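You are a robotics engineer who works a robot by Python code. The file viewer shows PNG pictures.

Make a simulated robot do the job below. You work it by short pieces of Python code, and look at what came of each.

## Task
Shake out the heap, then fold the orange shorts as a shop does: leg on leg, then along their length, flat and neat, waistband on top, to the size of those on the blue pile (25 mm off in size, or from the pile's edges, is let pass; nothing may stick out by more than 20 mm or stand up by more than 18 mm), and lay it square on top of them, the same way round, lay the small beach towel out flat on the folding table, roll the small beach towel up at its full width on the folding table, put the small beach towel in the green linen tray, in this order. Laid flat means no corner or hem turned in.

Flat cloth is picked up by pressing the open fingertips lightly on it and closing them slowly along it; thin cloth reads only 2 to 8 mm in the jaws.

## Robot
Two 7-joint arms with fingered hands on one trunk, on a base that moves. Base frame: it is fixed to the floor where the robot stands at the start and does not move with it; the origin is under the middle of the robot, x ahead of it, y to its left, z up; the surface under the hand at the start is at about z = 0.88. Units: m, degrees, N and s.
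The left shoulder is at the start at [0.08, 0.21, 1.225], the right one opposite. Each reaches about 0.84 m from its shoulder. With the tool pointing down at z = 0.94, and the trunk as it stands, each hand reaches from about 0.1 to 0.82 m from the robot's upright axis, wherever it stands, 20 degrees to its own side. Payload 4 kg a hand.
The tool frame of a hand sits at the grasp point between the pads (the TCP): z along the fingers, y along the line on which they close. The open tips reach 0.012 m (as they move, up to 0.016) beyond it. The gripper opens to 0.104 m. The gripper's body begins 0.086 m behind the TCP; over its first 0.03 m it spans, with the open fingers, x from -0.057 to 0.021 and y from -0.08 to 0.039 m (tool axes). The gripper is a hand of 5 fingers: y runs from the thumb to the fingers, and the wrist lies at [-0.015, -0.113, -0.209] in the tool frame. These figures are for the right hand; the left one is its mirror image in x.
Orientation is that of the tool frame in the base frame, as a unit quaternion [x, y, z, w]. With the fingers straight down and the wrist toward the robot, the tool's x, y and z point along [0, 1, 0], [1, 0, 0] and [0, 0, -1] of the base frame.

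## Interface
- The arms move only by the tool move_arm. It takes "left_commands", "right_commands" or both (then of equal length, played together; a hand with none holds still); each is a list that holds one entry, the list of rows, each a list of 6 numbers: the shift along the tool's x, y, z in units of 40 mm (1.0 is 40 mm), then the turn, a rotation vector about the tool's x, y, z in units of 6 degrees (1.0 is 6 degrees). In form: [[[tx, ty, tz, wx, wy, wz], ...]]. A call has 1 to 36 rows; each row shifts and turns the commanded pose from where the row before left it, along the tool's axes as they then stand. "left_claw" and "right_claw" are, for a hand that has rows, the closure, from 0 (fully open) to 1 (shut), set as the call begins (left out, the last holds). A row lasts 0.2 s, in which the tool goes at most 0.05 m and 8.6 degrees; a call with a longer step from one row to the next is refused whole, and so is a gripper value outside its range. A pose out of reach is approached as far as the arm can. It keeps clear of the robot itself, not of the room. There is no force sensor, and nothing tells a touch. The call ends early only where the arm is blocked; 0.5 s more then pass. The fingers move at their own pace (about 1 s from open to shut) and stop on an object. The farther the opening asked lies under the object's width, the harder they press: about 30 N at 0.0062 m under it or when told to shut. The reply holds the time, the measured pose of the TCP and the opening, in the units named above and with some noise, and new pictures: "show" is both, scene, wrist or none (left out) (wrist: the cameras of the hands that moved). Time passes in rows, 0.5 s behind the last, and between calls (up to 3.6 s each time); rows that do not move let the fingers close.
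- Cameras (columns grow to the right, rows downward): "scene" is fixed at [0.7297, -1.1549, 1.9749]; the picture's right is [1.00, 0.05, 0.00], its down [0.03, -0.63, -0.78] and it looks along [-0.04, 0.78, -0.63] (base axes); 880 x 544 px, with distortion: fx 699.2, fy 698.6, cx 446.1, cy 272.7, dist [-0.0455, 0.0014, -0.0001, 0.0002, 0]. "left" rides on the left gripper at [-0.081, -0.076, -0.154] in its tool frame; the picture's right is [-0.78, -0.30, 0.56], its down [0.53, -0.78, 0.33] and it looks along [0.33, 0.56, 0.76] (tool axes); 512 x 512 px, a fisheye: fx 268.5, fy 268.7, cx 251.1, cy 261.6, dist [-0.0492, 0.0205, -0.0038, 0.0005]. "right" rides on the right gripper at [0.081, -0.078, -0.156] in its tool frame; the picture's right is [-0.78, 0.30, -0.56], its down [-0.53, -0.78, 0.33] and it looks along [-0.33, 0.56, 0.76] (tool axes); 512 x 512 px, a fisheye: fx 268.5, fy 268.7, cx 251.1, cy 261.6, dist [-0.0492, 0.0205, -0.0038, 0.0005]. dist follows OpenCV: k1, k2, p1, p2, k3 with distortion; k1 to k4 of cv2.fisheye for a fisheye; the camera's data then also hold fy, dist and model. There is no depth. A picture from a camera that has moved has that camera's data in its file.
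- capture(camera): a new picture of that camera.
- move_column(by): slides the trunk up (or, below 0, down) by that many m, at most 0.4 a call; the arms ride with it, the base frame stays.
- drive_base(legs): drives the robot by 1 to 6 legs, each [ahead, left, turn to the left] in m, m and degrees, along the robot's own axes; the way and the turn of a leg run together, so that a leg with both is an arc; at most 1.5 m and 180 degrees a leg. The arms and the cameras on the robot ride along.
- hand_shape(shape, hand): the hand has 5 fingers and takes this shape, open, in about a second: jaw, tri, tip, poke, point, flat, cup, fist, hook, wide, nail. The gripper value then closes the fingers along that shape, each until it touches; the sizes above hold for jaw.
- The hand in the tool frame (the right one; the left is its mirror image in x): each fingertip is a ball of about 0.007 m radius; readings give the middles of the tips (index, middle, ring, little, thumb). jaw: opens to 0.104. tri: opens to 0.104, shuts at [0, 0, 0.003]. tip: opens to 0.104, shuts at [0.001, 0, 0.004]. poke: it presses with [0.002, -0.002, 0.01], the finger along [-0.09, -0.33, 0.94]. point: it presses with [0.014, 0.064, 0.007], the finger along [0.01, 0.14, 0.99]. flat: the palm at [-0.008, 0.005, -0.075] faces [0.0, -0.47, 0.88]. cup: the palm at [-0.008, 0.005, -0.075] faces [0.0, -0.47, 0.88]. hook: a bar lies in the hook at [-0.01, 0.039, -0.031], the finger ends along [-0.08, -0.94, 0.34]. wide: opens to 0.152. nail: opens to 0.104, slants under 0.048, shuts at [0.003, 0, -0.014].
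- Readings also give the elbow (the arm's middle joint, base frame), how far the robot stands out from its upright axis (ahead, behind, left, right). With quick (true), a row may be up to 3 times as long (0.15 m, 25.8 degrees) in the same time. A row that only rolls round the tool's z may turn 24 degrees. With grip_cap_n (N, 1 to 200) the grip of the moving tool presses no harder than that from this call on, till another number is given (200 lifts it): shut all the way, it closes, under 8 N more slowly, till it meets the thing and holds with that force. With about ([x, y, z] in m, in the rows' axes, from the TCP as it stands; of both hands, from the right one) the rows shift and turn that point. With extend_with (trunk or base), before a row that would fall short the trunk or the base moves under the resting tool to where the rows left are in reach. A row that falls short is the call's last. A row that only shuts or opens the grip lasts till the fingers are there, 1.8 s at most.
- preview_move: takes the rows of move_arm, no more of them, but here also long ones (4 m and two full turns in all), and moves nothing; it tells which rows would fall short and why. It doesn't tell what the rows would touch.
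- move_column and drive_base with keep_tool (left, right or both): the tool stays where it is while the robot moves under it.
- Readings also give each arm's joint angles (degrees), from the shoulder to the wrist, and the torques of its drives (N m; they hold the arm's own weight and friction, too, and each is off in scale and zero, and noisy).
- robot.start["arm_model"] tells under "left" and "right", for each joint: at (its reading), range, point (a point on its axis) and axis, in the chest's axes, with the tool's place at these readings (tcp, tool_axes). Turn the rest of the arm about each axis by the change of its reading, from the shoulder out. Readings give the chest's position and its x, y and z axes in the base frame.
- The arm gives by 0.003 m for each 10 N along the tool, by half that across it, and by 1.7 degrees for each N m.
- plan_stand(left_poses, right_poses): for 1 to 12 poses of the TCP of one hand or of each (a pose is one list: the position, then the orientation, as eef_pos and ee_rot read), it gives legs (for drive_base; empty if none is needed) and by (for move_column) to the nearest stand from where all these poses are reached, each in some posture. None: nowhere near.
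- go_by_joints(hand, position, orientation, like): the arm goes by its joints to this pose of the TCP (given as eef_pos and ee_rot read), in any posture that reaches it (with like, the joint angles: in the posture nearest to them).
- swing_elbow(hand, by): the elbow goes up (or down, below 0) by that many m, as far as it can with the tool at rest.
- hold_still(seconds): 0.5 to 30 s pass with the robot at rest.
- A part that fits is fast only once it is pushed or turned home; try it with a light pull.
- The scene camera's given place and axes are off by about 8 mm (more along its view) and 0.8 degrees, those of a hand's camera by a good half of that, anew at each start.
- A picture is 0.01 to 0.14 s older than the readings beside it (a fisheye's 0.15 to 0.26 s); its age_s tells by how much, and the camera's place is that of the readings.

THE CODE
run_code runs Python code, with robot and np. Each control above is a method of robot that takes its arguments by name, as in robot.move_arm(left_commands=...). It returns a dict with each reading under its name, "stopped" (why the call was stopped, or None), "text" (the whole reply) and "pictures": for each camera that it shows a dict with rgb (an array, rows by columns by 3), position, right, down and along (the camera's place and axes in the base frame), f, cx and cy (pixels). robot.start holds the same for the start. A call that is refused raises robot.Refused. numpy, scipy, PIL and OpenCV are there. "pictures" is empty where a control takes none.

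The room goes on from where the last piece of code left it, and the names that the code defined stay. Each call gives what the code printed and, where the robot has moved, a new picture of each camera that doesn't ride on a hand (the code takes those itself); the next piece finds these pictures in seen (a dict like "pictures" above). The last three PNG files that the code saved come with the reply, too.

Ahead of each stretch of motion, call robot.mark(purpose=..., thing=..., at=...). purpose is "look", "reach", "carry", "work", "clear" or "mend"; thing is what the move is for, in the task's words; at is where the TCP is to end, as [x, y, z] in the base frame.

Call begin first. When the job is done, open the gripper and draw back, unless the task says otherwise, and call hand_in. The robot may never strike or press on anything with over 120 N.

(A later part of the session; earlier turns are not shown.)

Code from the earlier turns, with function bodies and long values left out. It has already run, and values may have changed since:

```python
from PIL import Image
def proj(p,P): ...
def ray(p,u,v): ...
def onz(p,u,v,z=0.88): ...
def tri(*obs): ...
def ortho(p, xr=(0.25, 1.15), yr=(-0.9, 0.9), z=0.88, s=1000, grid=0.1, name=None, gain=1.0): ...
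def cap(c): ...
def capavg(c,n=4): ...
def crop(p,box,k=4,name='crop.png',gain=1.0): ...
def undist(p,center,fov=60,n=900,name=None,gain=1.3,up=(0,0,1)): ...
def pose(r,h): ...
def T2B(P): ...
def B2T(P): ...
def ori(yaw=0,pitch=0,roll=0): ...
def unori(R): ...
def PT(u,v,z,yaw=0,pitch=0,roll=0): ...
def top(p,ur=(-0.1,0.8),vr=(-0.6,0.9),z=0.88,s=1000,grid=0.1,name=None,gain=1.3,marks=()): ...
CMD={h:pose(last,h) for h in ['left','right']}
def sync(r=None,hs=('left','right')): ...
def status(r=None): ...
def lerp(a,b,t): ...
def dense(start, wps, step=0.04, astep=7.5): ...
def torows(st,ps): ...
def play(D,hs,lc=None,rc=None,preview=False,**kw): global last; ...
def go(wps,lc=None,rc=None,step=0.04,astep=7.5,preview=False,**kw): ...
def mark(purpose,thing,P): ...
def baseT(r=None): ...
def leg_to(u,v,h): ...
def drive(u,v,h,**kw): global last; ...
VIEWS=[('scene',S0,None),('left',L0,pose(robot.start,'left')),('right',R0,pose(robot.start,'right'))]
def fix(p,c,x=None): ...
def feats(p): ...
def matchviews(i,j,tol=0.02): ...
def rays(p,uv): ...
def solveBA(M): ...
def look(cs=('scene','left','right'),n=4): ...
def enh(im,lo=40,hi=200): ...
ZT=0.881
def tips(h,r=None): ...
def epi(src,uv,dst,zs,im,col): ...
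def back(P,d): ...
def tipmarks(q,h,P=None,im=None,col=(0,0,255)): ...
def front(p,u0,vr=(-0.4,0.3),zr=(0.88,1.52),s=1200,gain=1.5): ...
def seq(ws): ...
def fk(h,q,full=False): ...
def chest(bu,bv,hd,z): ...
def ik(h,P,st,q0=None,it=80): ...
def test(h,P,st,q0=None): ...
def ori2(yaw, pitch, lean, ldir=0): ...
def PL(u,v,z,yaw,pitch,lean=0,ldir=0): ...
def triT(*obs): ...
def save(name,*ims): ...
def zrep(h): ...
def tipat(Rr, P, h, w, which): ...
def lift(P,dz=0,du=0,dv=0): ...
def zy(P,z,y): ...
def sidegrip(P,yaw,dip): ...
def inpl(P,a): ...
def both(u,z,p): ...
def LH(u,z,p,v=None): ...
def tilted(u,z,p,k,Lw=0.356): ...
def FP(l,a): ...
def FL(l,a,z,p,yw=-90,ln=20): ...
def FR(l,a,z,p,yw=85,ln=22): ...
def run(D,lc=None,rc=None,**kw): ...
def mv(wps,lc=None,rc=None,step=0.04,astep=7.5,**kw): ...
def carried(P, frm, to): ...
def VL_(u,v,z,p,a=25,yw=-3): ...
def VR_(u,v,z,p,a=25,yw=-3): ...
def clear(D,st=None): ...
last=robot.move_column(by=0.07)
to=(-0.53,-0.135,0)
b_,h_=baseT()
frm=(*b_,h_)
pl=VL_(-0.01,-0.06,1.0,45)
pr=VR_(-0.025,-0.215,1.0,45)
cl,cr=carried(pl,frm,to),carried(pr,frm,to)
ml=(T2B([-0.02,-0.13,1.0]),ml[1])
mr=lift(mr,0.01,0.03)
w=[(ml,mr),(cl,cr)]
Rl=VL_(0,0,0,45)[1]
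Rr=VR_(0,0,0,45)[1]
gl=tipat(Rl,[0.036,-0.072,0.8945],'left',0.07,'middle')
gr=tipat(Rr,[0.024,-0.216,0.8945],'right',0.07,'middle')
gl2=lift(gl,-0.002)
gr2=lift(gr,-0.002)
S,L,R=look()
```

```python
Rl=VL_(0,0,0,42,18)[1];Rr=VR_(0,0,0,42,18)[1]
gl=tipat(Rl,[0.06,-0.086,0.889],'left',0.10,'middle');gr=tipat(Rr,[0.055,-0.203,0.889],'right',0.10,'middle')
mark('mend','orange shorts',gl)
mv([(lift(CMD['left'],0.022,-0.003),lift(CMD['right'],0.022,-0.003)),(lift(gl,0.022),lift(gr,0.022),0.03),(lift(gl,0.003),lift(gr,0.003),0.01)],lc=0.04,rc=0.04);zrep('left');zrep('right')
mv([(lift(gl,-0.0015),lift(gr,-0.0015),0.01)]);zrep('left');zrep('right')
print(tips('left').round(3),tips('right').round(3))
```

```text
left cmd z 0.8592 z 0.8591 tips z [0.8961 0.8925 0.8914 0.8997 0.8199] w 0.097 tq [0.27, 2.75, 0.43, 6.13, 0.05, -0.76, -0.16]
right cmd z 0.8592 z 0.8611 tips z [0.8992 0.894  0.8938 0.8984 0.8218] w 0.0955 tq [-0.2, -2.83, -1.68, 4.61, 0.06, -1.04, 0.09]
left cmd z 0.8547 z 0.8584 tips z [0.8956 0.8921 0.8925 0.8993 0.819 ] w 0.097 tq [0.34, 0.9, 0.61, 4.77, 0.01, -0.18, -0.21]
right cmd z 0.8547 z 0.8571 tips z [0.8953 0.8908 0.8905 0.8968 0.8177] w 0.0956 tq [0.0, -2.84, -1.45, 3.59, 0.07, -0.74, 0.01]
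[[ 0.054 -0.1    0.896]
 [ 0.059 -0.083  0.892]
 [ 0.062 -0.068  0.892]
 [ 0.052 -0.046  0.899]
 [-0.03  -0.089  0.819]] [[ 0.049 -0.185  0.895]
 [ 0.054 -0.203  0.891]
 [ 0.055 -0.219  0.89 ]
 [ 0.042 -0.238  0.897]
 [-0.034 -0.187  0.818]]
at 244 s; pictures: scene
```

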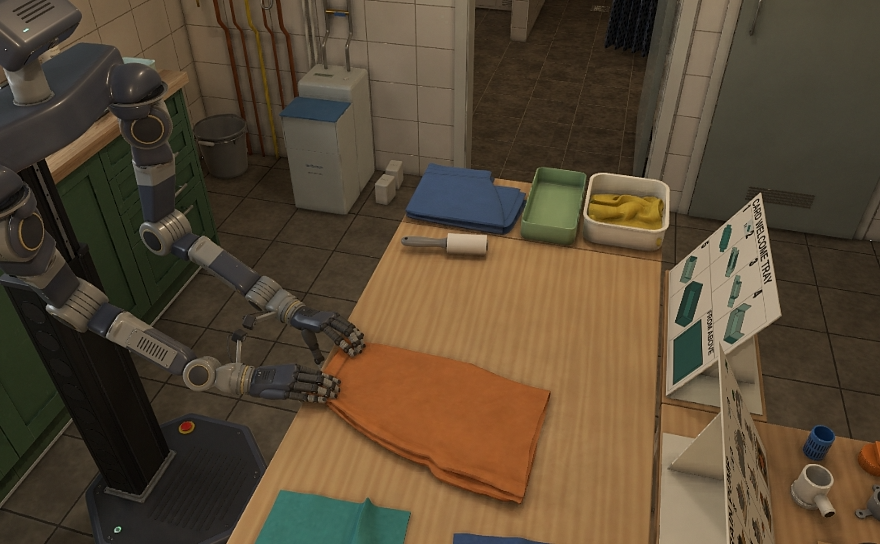

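```python
gl2,gr2=CMD['left'],CMD['right']
mv([(lift(gl2,0,-0.044),lift(gr2,0,-0.036),0.009)]);zrep('left');zrep('right')
S,L,R=look()
save('a.png',undist(L,T2B([0.0,-0.09,0.885]),55,600,gain=1.2)['rgb'],undist(R,T2B([0.0,-0.2,0.885]),55,600,gain=1.4)['rgb'],top(S,(-0.06,0.5),(-0.4,0.05),0.895,1300,0.05))
print(tips('left').round(3),tips('right').round(3))
```

```text
left cmd z 0.8547 z 0.8596 tips z [0.8968 0.8921 0.8925 0.9004 0.8202] w 0.0971 tq [-0.39, -1.28, 0.22, 4.36, -0.01, 0.15, -0.14]
right cmd z 0.8547 z 0.8574 tips z [0.8956 0.8902 0.8904 0.8973 0.8179] w 0.0951 tq [-0.6, -2.44, -0.97, 3.03, -0.13, -0.18, 0.09]
[[ 0.009 -0.1    0.897]
 [ 0.014 -0.084  0.892]
 [ 0.015 -0.067  0.893]
 [ 0.007 -0.046  0.9  ]
 [-0.075 -0.089  0.82 ]] [[ 0.013 -0.185  0.896]
 [ 0.017 -0.202  0.89 ]
 [ 0.018 -0.218  0.89 ]
 [ 0.007 -0.238  0.897]
 [-0.07  -0.188  0.818]]
at 246 s; pictures: scene, a.png
```

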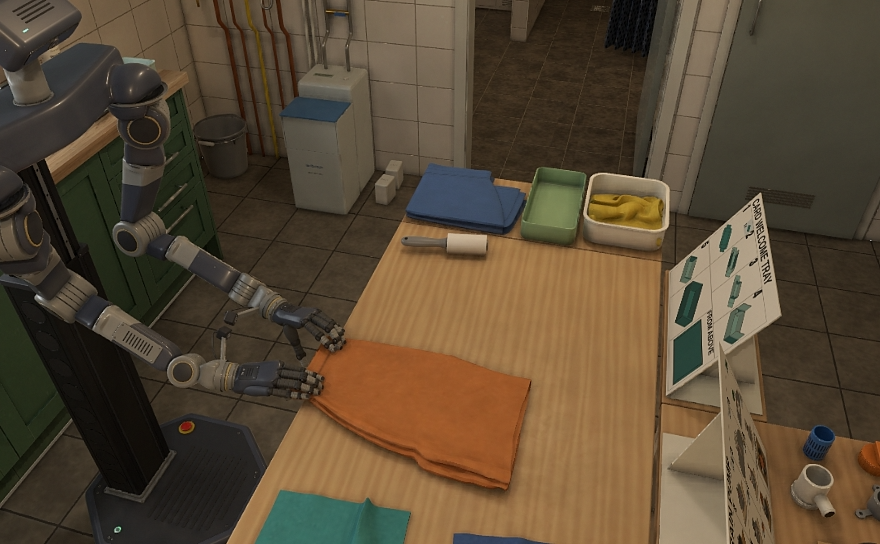

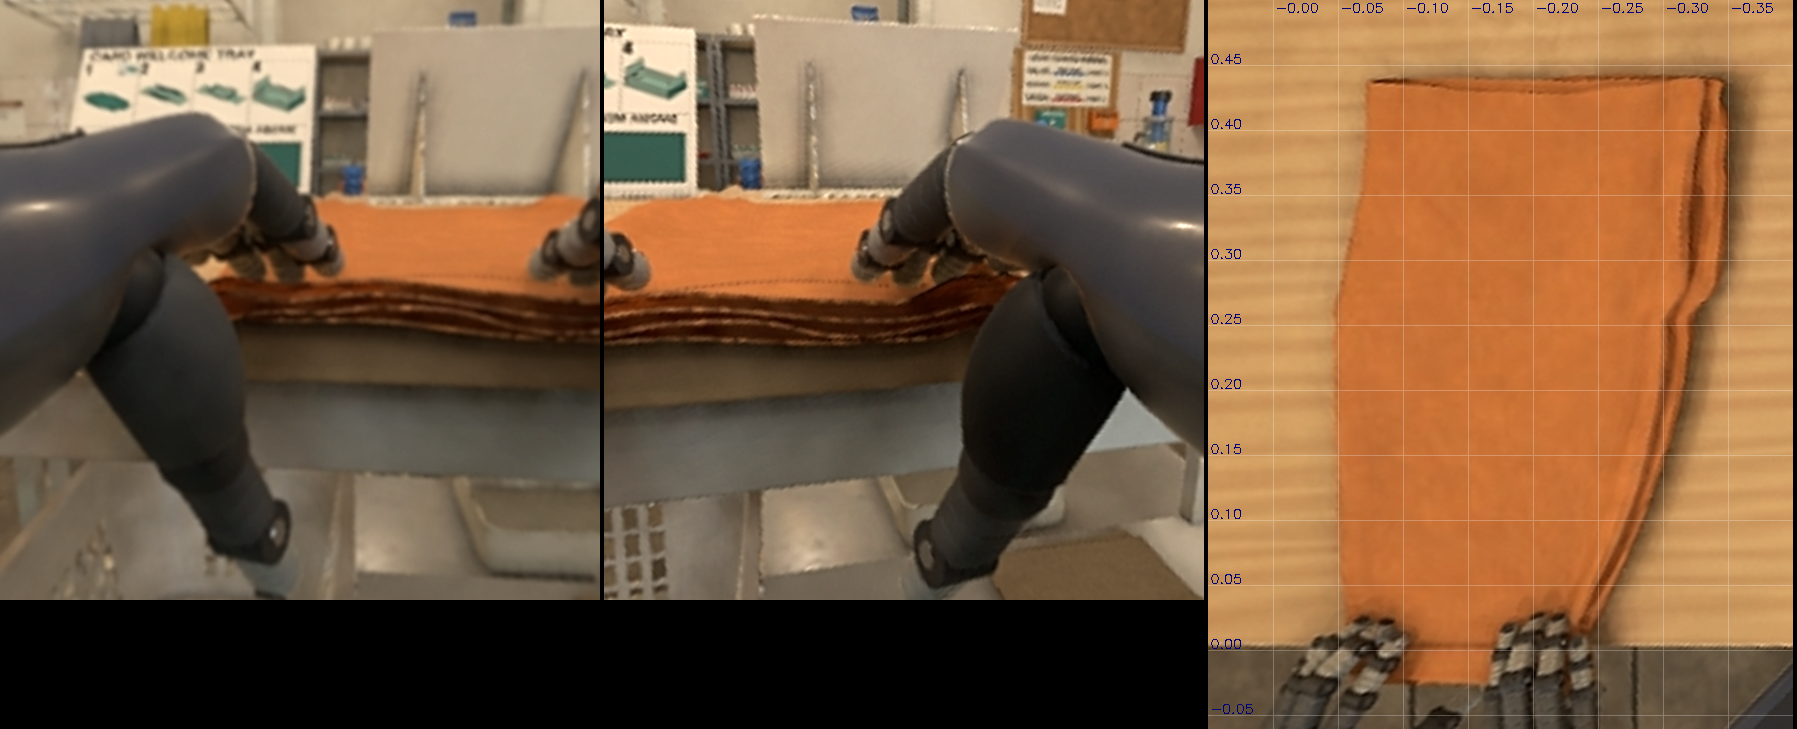

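```python
gl=VL_(-0.013,-0.076,0.896,55,24,0);gr=VR_(-0.016,-0.217,0.896,55,24,0)
mark('reach','orange shorts',gl)
mv([(lift(CMD['left'],0.015),lift(CMD['right'],0.015)),(gl,gr,0.02)])
mv([(gl,gr)]*6,lc=1.0,rc=1.0);zrep('left');zrep('right')
print(tips('left').round(3),tips('right').round(3))
mark('work','orange shorts',PT(0.33,-0.08,0.91))
mv([(lift(gl,0.03),lift(gr,0.03),0.015)]);zrep('left');zrep('right')
S,L,R=look()
save('a.png',undist(L,T2B([-0.01,-0.09,0.915]),55,700,gain=1.3)['rgb'],undist(R,T2B([-0.01,-0.2,0.915]),55,700,gain=1.6)['rgb'])
```

```text
left cmd z 0.896 z 0.8981 tips z [0.9013 0.8977 0.8915 0.8958 0.8877] w 0.0001 tq [-0.11, 0.63, -0.06, 5.64, 0.25, -0.5, -0.18]
right cmd z 0.896 z 0.8975 tips z [0.9007 0.8963 0.8913 0.8958 0.8872] w 0.0 tq [-0.4, -1.22, -1.47, 4.12, 0.29, -1.05, 0.08]
[[-0.012 -0.084  0.901]
 [-0.005 -0.068  0.898]
 [-0.005 -0.051  0.892]
 [-0.009 -0.033  0.896]
 [-0.019 -0.078  0.888]] [[-0.013 -0.209  0.901]
 [-0.006 -0.223  0.896]
 [-0.008 -0.242  0.891]
 [-0.011 -0.262  0.896]
 [-0.021 -0.215  0.887]]
left cmd z 0.926 z 0.9277 tips z [0.9309 0.926  0.9205 0.9255 0.9173] w 0.0001 tq [0.4, 1.35, -0.5, 6.68, 0.51, -0.89, -0.2]
right cmd z 0.926 z 0.9275 tips z [0.9313 0.9263 0.9206 0.9258 0.9179] w 0.0 tq [0.17, -0.41, -1.55, 5.06, 0.54, -1.3, 0.09]
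at 252 s; pictures: scene, a.png
```

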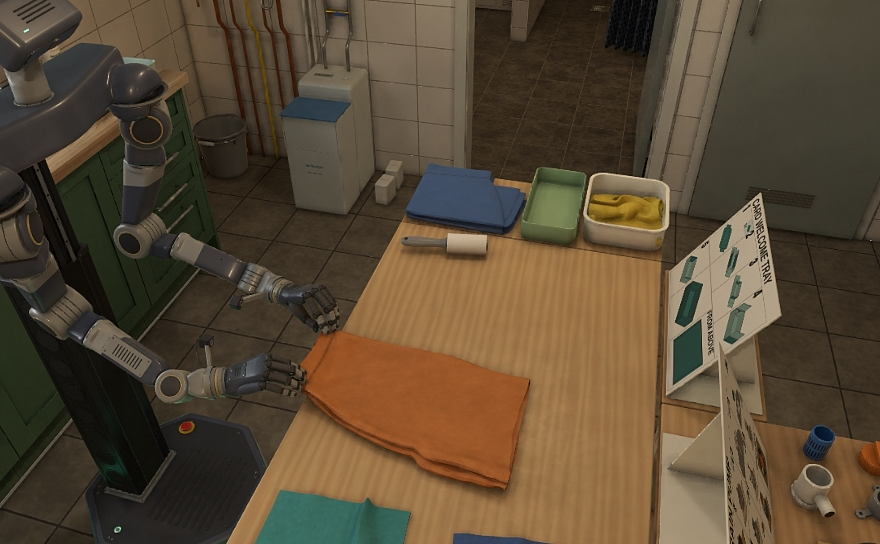

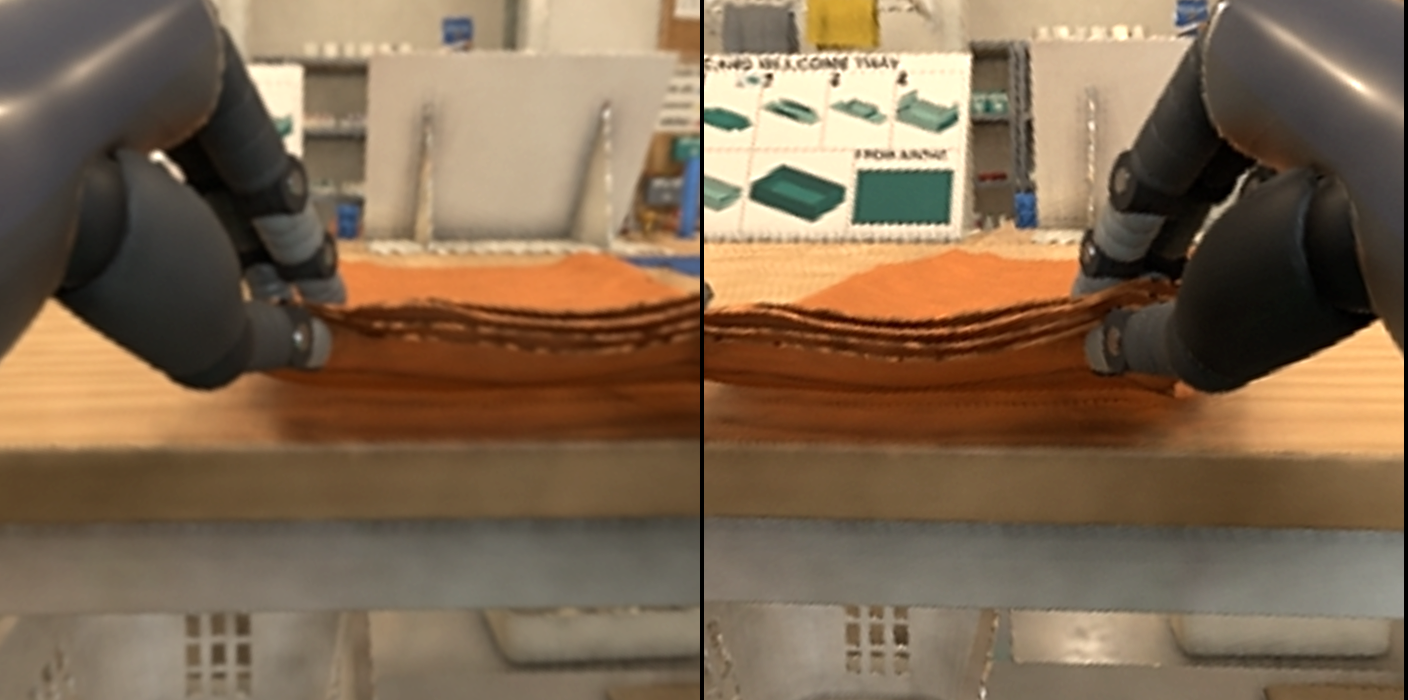

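```python
def W2(u,z,p,dv=0,a=24): return (VL_(u,-0.075+dv,z,p,a,0),VR_(u-0.003,-0.219+dv,z,p,a,0))
mv([(*W2(-0.06,0.96,50),0.025),(*W2(-0.09,0.995,42),0.025)])
last=robot.move_column(by=0.13);sync();status()
S,L,R=look()
save('a.png',top(S,(-0.15,0.4),(-0.4,0.1),0.895,1400,0.05),crop(S,(200,230,520,520),3,None,1.5))
```

```text
left T [-0.0934 -0.074   1.1259] ypr [ -0.2  42.1 -24.2] err mm [0. 0. 0.] ang 0.0 w 0.0001 J [12, -26, -18, 114, 58, -16, -49] elb [-0.6   0.04  1.18]
right T [-0.0935 -0.2194  1.126 ] ypr [ 0.2 42.1 24. ] err mm [0. 0. 0.] ang 0.0 w 0.0 J [24, -29, -21, 115, 66, -24, -61] elb [-0.6  -0.29  1.18]
base T [-0.531 -0.138] 0.3 chest z 1.4339 t 256.7 stopped None
at 257 s; pictures: scene, a.png
```

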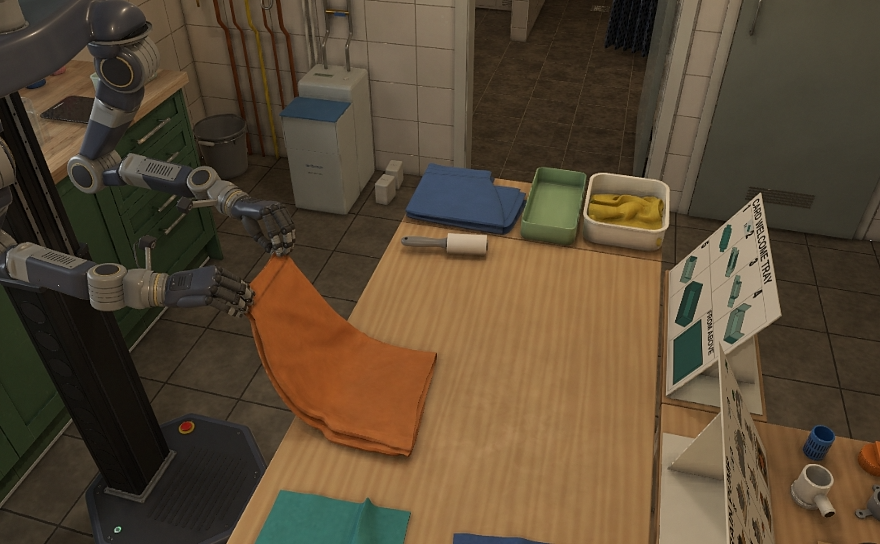

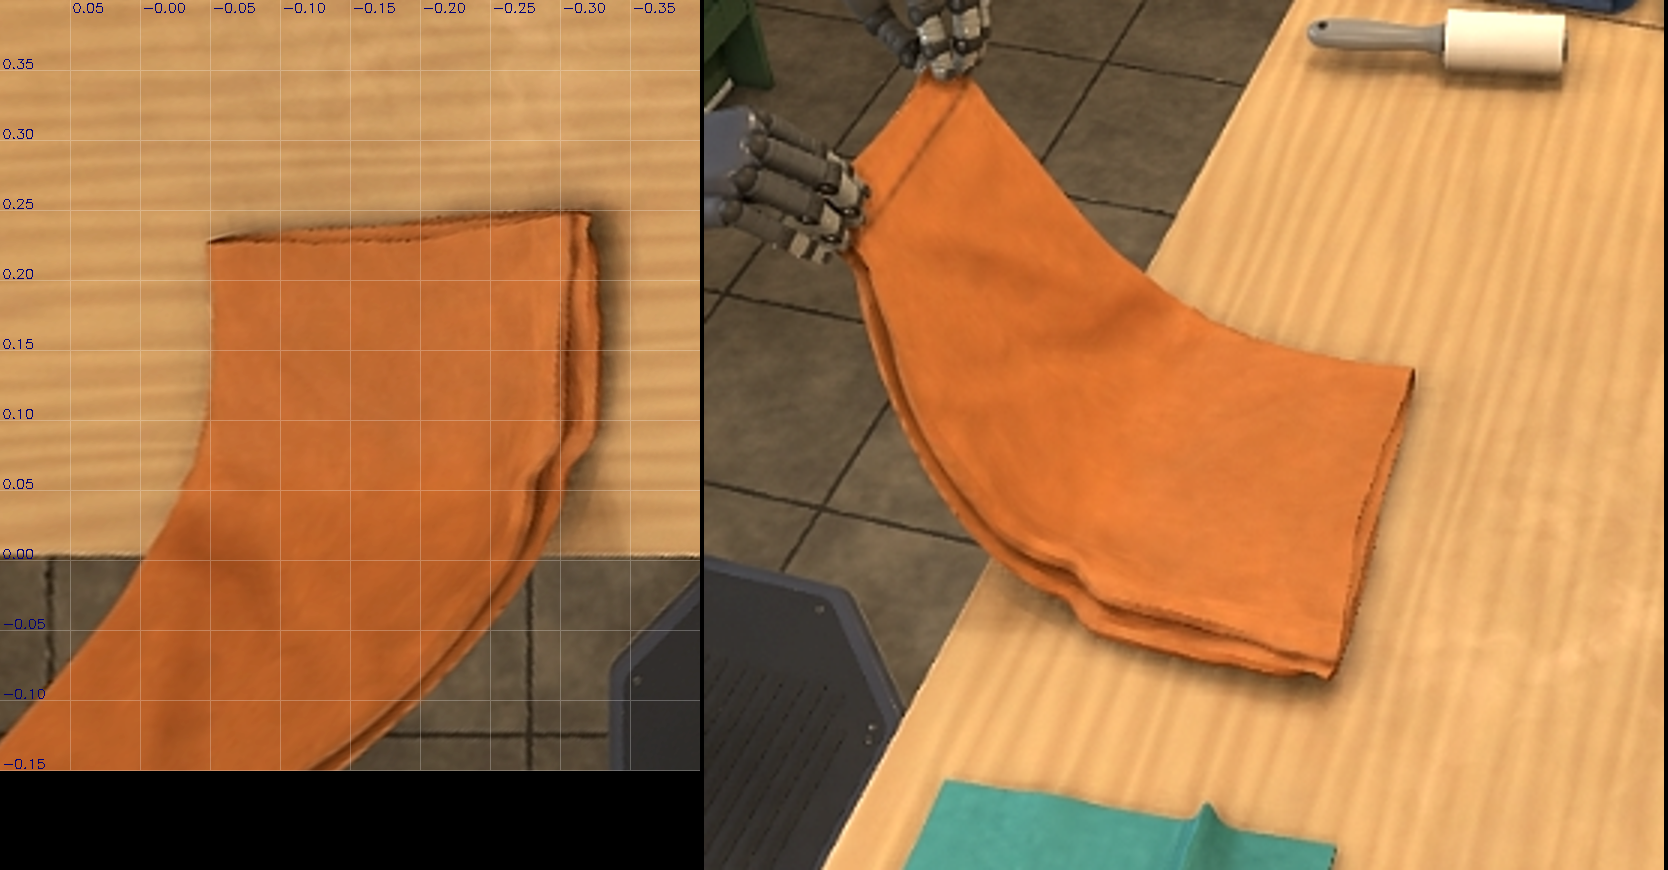

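```python
mv([(*W2(-0.138,1.158,40,-0.04),0.015)]);status()
S,L,R=look()
save('a.png',top(S,(-0.15,0.3),(-0.4,0.1),0.895,1600,0.05),crop(S,(170,210,490,500),3,None,1.5))
```

```text
left T [-0.138  -0.1158  1.1588] ypr [  0.4  40.3 -24.1] err mm [ 0.  -0.8  0.8] ang 0.5 w 0.0001 J [23, -40, -34, 123, 39, -16, -43] elb [-0.64  0.    1.21]
right T [-0.1408 -0.2578  1.1573] ypr [ 0.2 40.  23.9] err mm [ 0.2  1.2 -0.7] ang 0.2 w 0.0 J [23, -38, -9, 127, 68, -36, -58] elb [-0.63 -0.28  1.21]
base T [-0.531 -0.138] 0.3 chest z 1.4344 t 259.1 stopped None
at 260 s; pictures: scene, a.png
```

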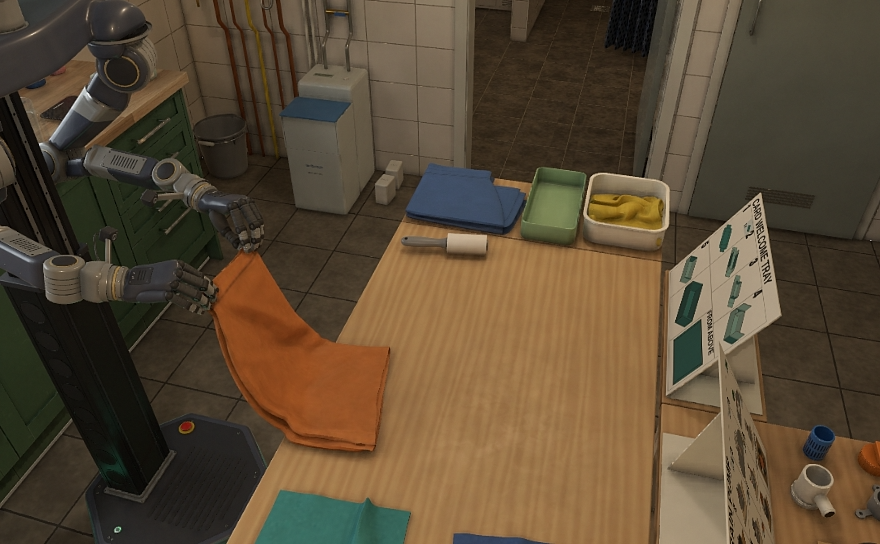

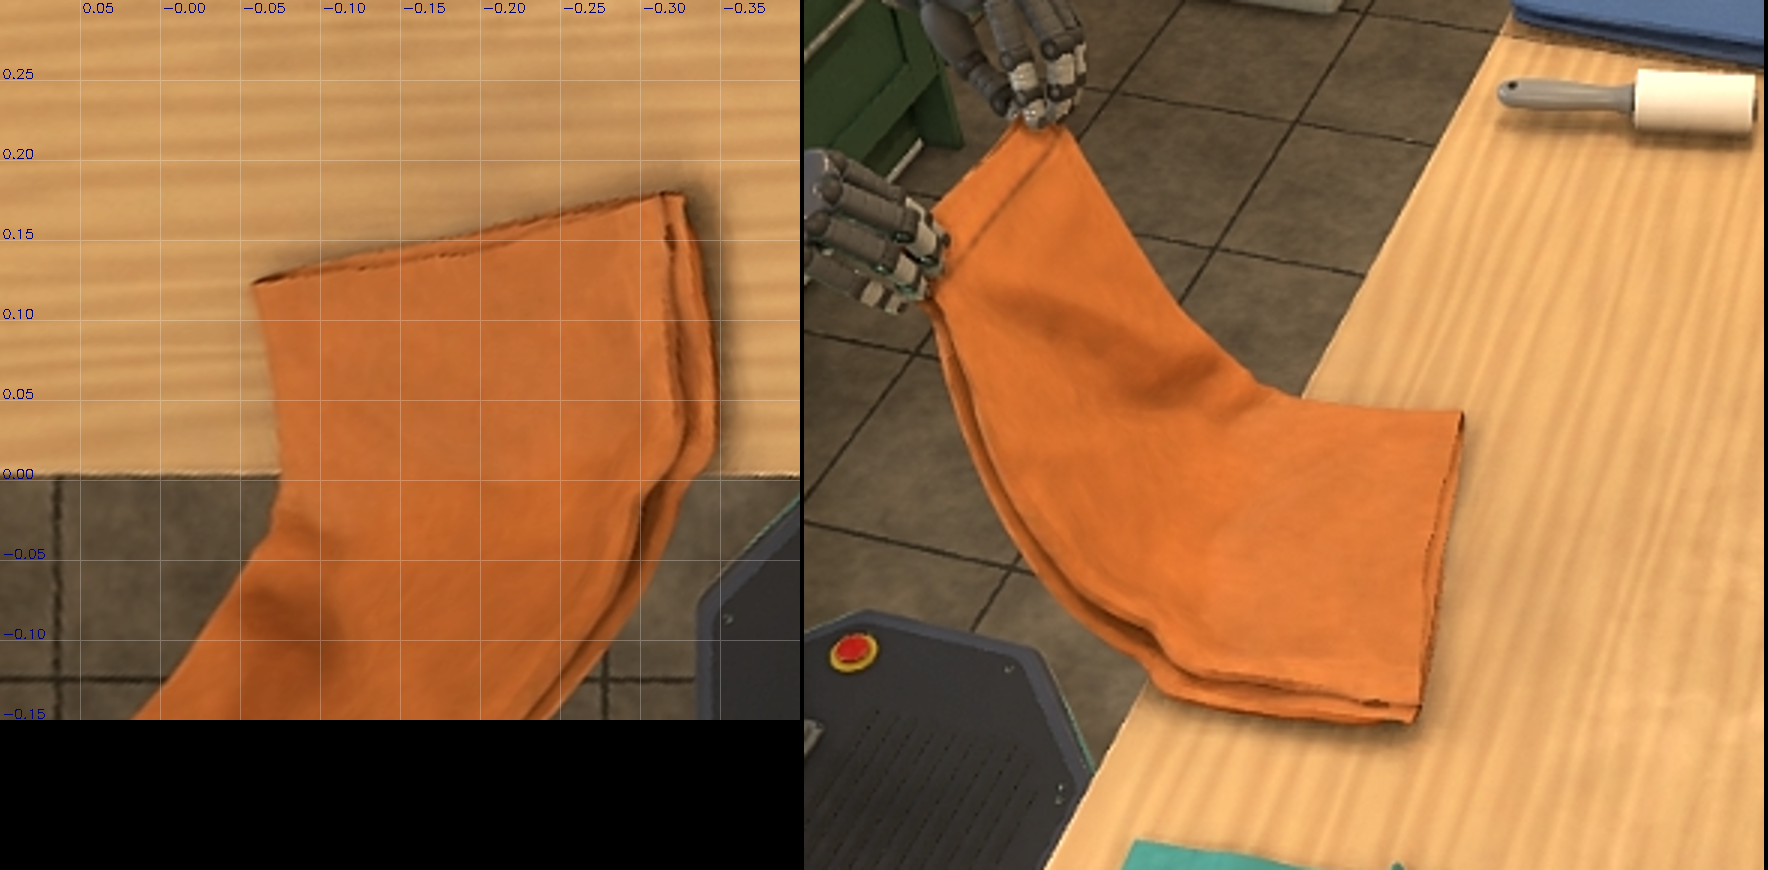

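```python
status()
S,L,R=look()
save('a.png',S['rgb'])
save('b.png',L['rgb'],R['rgb'])
```

```text
left T [-0.138  -0.1158  1.1588] ypr [  0.4  40.3 -24.1] err mm [ 0.  -0.8  0.8] ang 0.5 w 0.0001 J [23, -40, -34, 123, 39, -16, -43] elb [-0.64  0.    1.21]
right T [-0.1408 -0.2578  1.1573] ypr [ 0.2 40.  23.9] err mm [ 0.2  1.2 -0.7] ang 0.2 w 0.0 J [23, -38, -9, 127, 68, -36, -58] elb [-0.63 -0.28  1.21]
base T [-0.531 -0.138] 0.3 chest z 1.4344 t 259.1 stopped None
at 260 s; pictures: a.png, b.png
```

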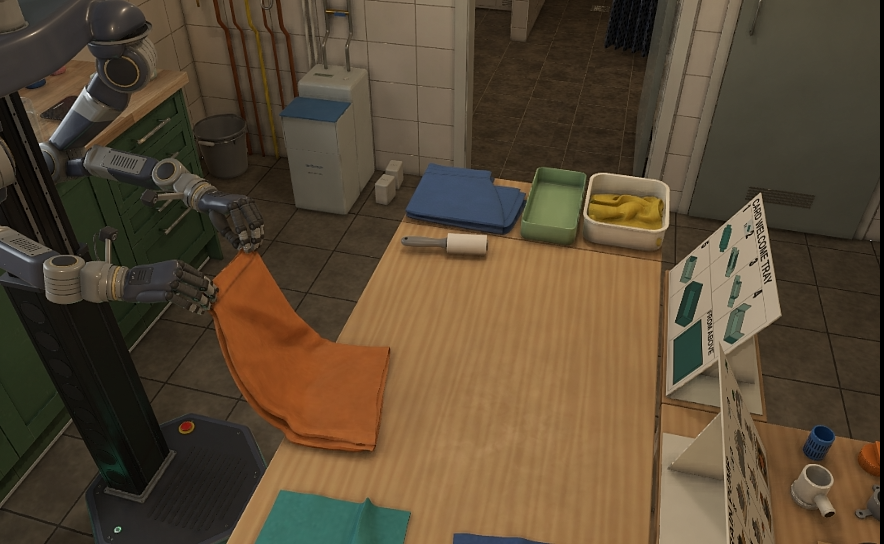

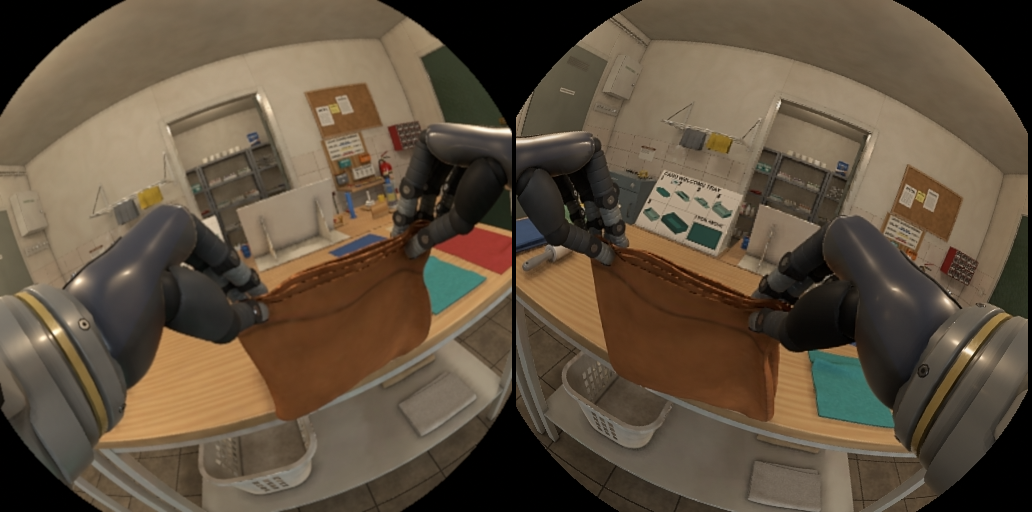

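```python
im=top(S,(-0.2,0.5),(-0.55,0.2),0.885,1200,0.05)
c=crop(S,190,220,420,480,4) if False else None
save('a.png',im)
Image.fromarray(S['rgb'][220:480,180:420]).resize((960,1040),Image.BICUBIC).save('b.png')
im2=top(S,(-0.1,0.75),(0.25,0.85),0.905,1200,0.05)
save('c.png',im2)
```

```text
at 260 s; pictures: a.png, b.png, c.png
```

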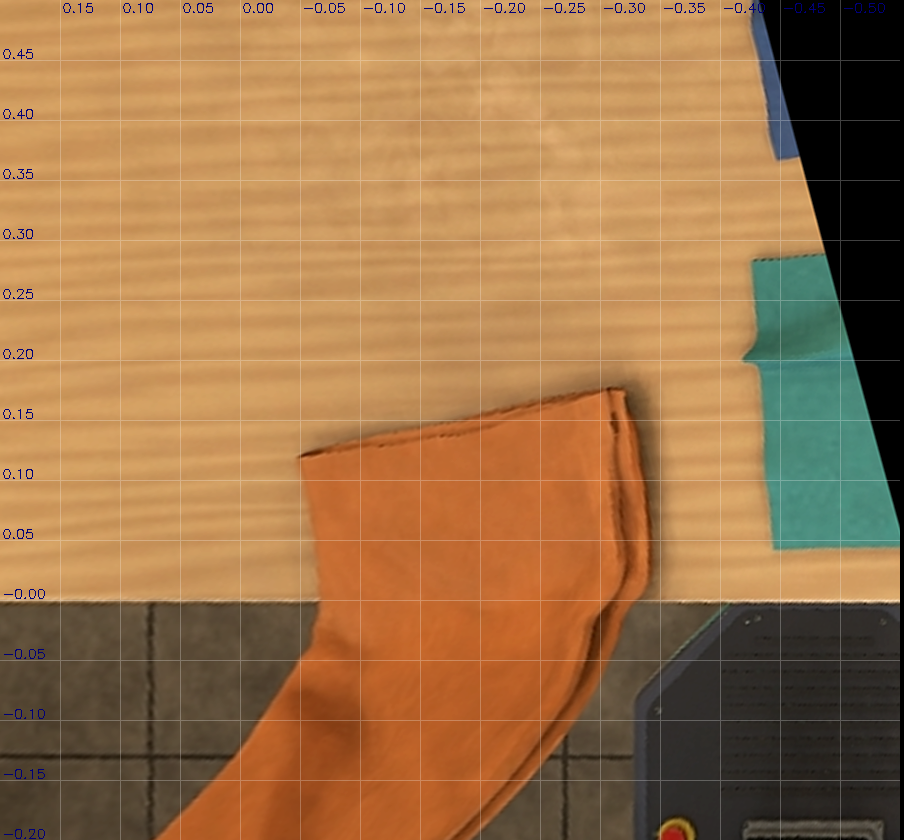

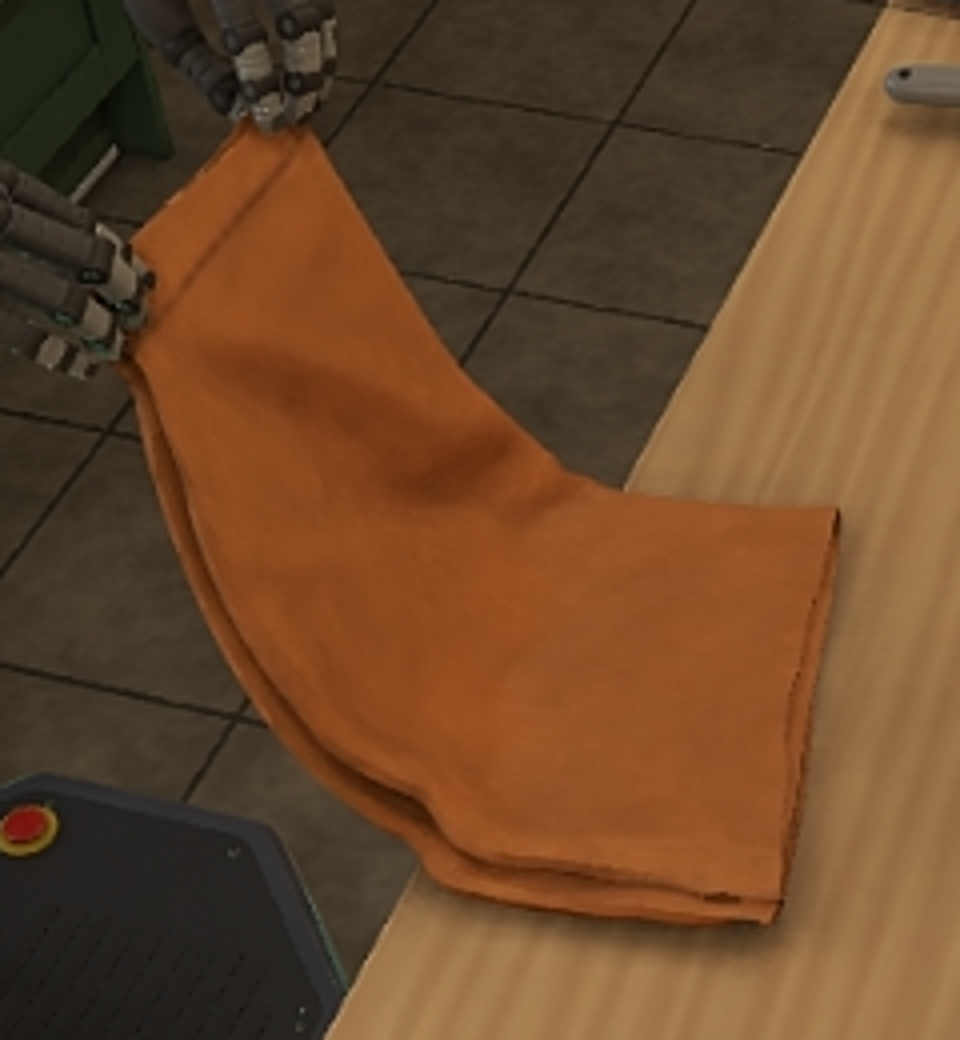

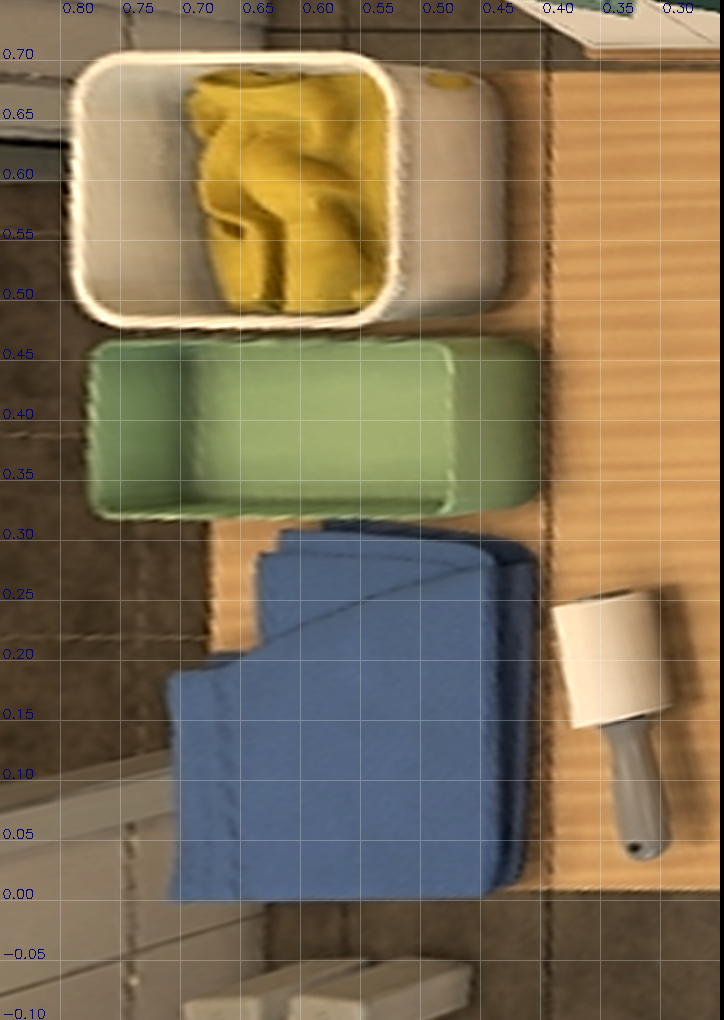

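```python
sc=[(i,p) for i,(c,p,_) in enumerate(VIEWS) if c=='scene']
print(len(VIEWS),[i for i,_ in sc][-10:])
ims=[top(fix(p,'scene'),(-0.1,0.55),(-0.42,0.05),0.885,1000,0.05) for i,p in sc[-6:-2]]
save('a.png',*ims)
```

```text
137 [105, 108, 111, 114, 119, 122, 125, 128, 131, 134]
at 260 s; pictures: a.png
```

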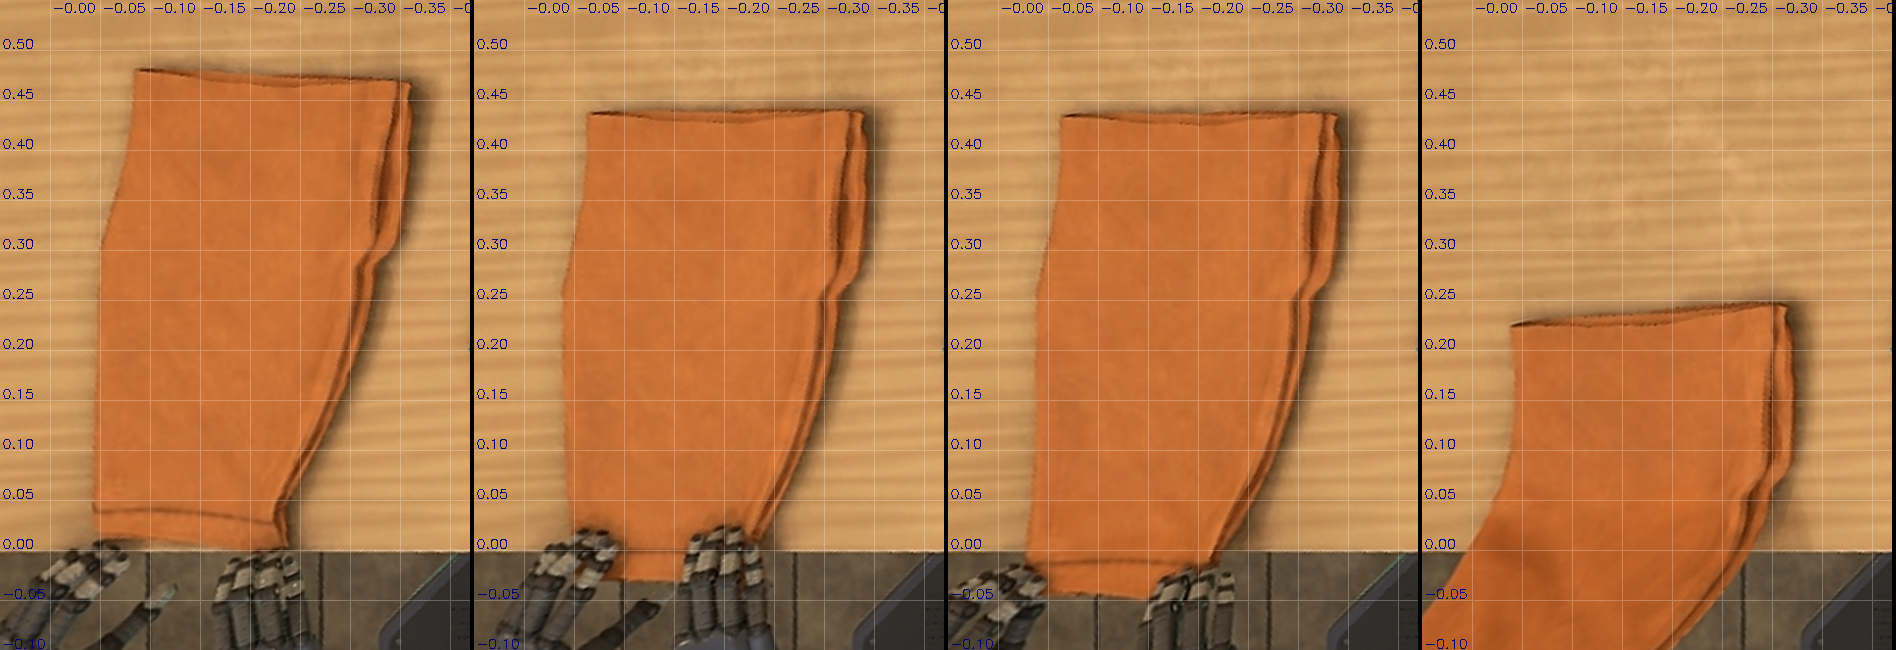

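```python
ang=11.5
def Wp(um,vm,z,p,yw,a=24,half=0.0715):
    n=np.array([-np.sin(np.radians(yw)),np.cos(np.radians(yw))])
    l=np.array([um,vm])+half*n;r=np.array([um,vm])-half*n
    return (VL_(l[0],l[1],z,p,a,yw),VR_(r[0],r[1],z,p,a,yw))
qL=np.array(last['left_joint_angles']) if 'left_joint_angles' in last else None
print([k for k in last.keys()])
```

```text
['stopped', 'text', 'clock', 'left_eef_pos', 'left_ee_rot', 'left_gripper_width', 'left_shape', 'left_fingertips', 'left_joint angles', 'left_joint torques', 'left_elbow', 'right_eef_pos', 'right_ee_rot', 'right_gripper_width', 'right_shape', 'right_fingertips', 'right_joint angles', 'right_joint torques', 'right_elbow', "left joints allow a turn about the tool's z of", "right joints allow a turn about the tool's z of", 'trunk travel left (down, up)', 'robot x, y, heading', 'stands out', 'chest position', 'chest axes', 'pictures']
at 260 s; pictures: none, as the robot has not moved
```

```python
for bu,cz in [(-0.40,1.36),(-0.38,1.36),(-0.36,1.36),(-0.36,1.32),(-0.33,1.36)]:
    print('---',bu,cz)
    st=(bu,-0.11,0,cz)
    for i,h in enumerate(['left','right']):
        q=last[h+'_joint angles']
        for P in [Wp(0,-0.16,1.09,30,4),Wp(0.11,-0.135,1.03,0,9),Wp(0.205,-0.1165,0.90,-22,11.5)]:
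            qq,e,pts=ik(h,P[i],st,q);q=qq
        test(h,P[i],st,q)
print(last['trunk travel left (down, up)'])
```

```text
--- -0.4 1.36
left [ 0.191 -0.046  0.9  ] err 121.8 q [106, -30, -97, 80, -14, -60, 14] elbow [-0.29 -0.1   1.14] wrist [-0.   -0.01  1.09]
right [ 0.219 -0.187  0.9  ] err 0.0 q [2, 54, -25, 24, 43, -62, 0] elbow [-0.09 -0.34  1.17] wrist [ 0.2  -0.29  1.11]
--- -0.38 1.36
left [ 0.191 -0.046  0.9  ] err 104.9 q [106, -40, -84, 81, -18, -59, 1] elbow [-0.28 -0.04  1.09] wrist [ 0.01 -0.    1.09]
right [ 0.219 -0.187  0.9  ] err 0.0 q [5, 48, -25, 35, 40, -65, 3] elbow [-0.09 -0.35  1.15] wrist [ 0.2  -0.29  1.11]
--- -0.36 1.36
left [ 0.191 -0.046  0.9  ] err 85.1 q [106, -43, -79, 84, -20, -58, -4] elbow [-0.26 -0.05  1.1 ] wrist [0.04 0.01 1.1 ]
right [ 0.219 -0.187  0.9  ] err 0.0 q [7, 43, -26, 43, 38, -68, 6] elbow [-0.1  -0.35  1.13] wrist [ 0.2  -0.29  1.11]
--- -0.36 1.32
left [ 0.191 -0.046  0.9  ] err 85.1 q [106, -50, -78, 90, -25, -61, -6] elbow [-0.25 -0.07  1.08] wrist [0.04 0.   1.09]
right [ 0.219 -0.187  0.9  ] err 0.0 q [8, 43, -25, 51, 37, -74, 9] elbow [-0.09 -0.35  1.09] wrist [ 0.2  -0.29  1.11]
--- -0.33 1.36
left [ 0.191 -0.046  0.9  ] err 61.8 q [106, -29, -95, 84, -11, -67, 11] elbow [-0.22 -0.1   1.14] wrist [0.06 0.02 1.1 ]
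right [ 0.219 -0.187  0.9  ] err 0.0 q [10, 36, -27, 54, 35, -71, 8] elbow [-0.09 -0.36  1.11] wrist [ 0.2  -0.29  1.11]
[-0.81, 0.03]
at 260 s; pictures: none, as the robot has not moved
```

```python
W=[Wp(-0.07,-0.172,ZT+0.25,26,4),Wp(0.0,-0.157,ZT+0.218,12,8),Wp(0.06,-0.146,ZT+0.188,2,11.5)]
D=dense(CMD,W,0.02,4)
print(len(D['left']))
mark('work','orange shorts: fold waistband over the legs',W[-1][1])
run(D)
status()
S,L,R=look()
save('a.png',top(S,(-0.2,0.4),(-0.5,0.2),0.885,1200,0.05),crop(S,(200,220,460,480),3,None))
save('b.png',L['rgb'],R['rgb'])
```

```text
14
left T [ 0.0447 -0.0756  1.0693] ypr [ 11.9   1.9 -23.8] err mm [-1.   0.3  0.3] ang 0.5 w 0.0001 J [19, 24, -42, 87, 9, -61, 45] elb [-0.35  0.12  1.16]
right T [ 0.076  -0.218   1.0704] ypr [11.4  2.  24. ] err mm [ 1.7 -2.   1.4] ang 0.1 w 0.0 J [18, 34, -30, 72, 38, -61, 5] elb [-0.31 -0.41  1.17]
base T [-0.531 -0.138] 0.3 chest z 1.4334 t 263.8 stopped None
at 264 s; pictures: scene, a.png, b.png
```

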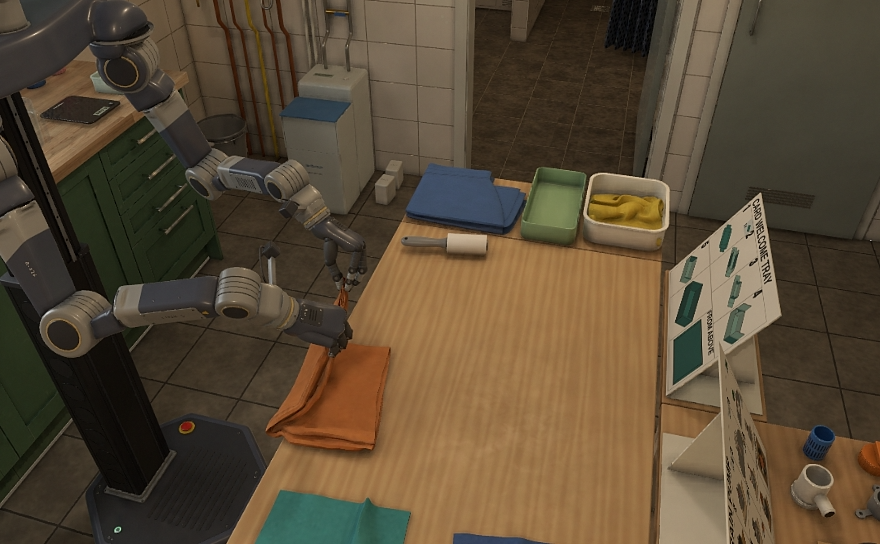

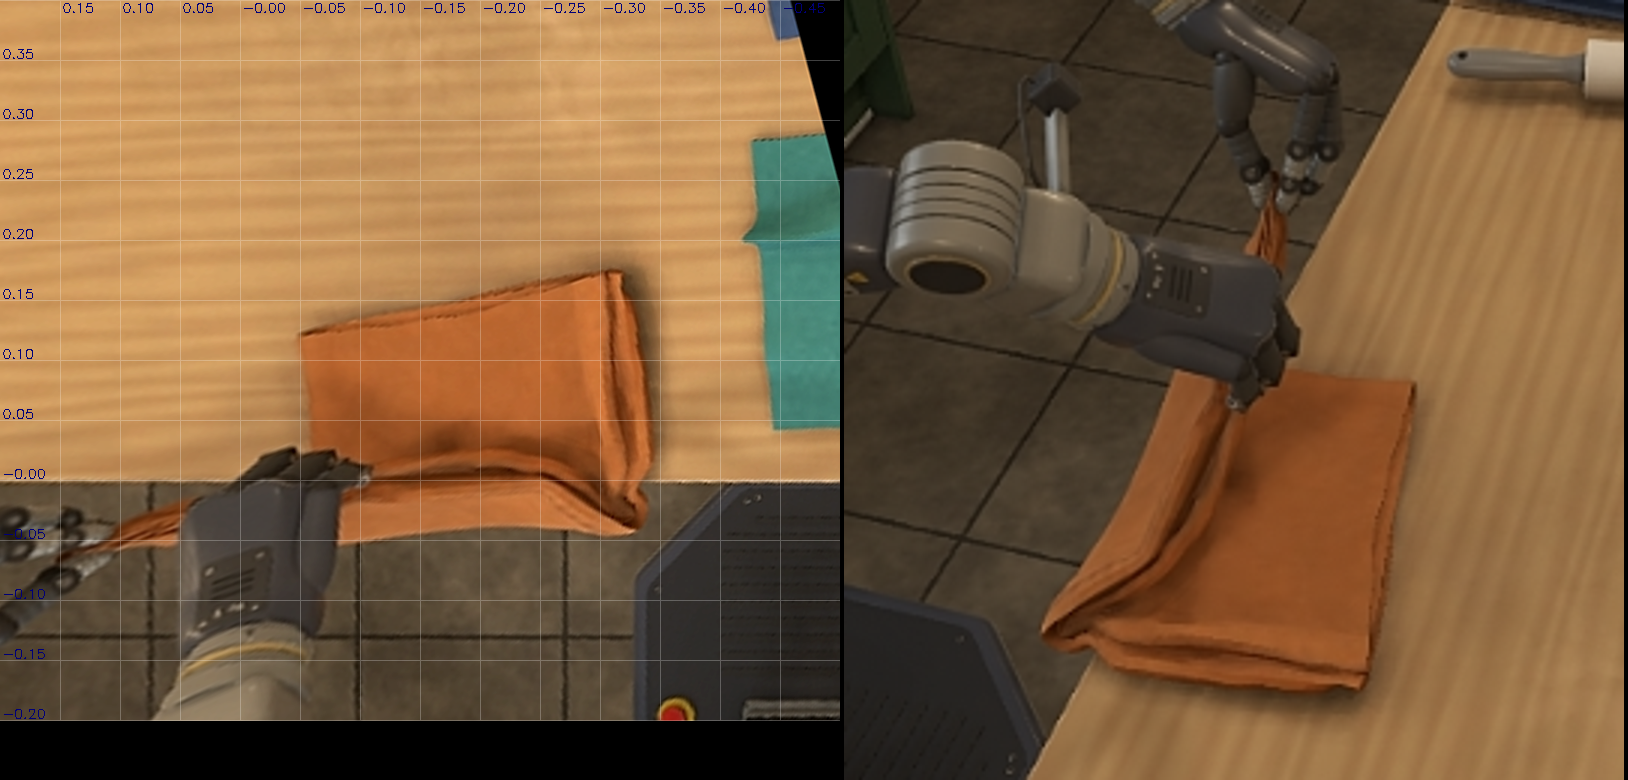

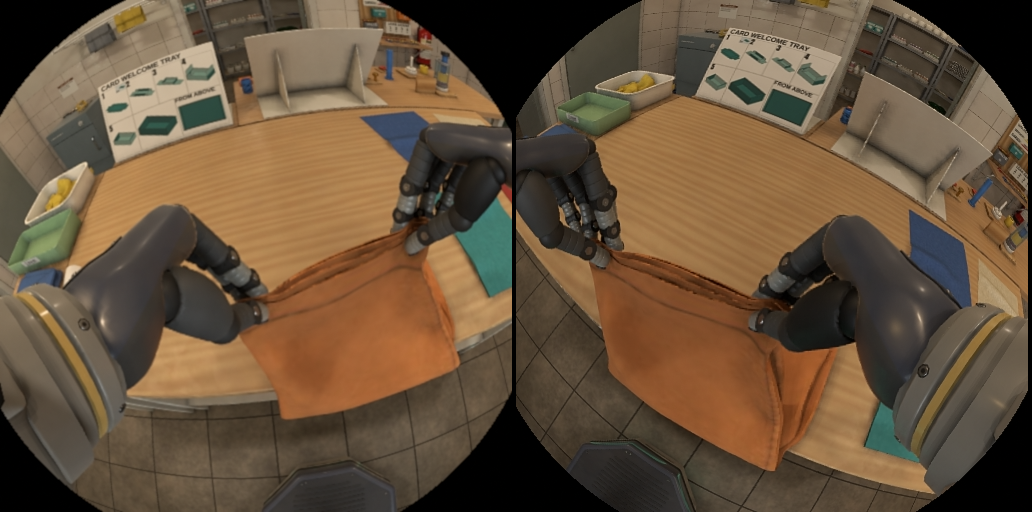

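```python
save('a.png',undist(R,T2B([0.02,-0.26,0.95]),45,800,gain=1.6),undist(L,T2B([0.02,-0.2,0.95]),55,800,gain=1.6))
save('b.png',crop(S,(255,320,405,460),7,None,1.3))
print(B2T(S['position']),B2T(R['position']),B2T(L['position']))
```

```text
Traceback (most recent call last):
  File "code92", line 1, in <module>
    save('a.png',undist(R,T2B([0.02,-0.26,0.95]),45,800,gain=1.6),undist(L,T2B([0.02,-0.2,0.95]),55,800,gain=1.6))
    ~~~~^^^^^^^^^^^^^^^^^^^^^^^^^^^^^^^^^^^^^^^^^^^^^^^^^^^^^^^^^^^^^^^^^^^^^^^^^^^^^^^^^^^^^^^^^^^^^^^^^^^^^^^^^^
  File "code35", line 4, in save
    h=max(i.shape[0] for i in ims)
  File "code35", line 4, in <genexpr>
    h=max(i.shape[0] for i in ims)
          ^^^^^^^
AttributeError: 'dict' object has no attribute 'shape'
at 264 s; pictures: none, as the robot has not moved
```

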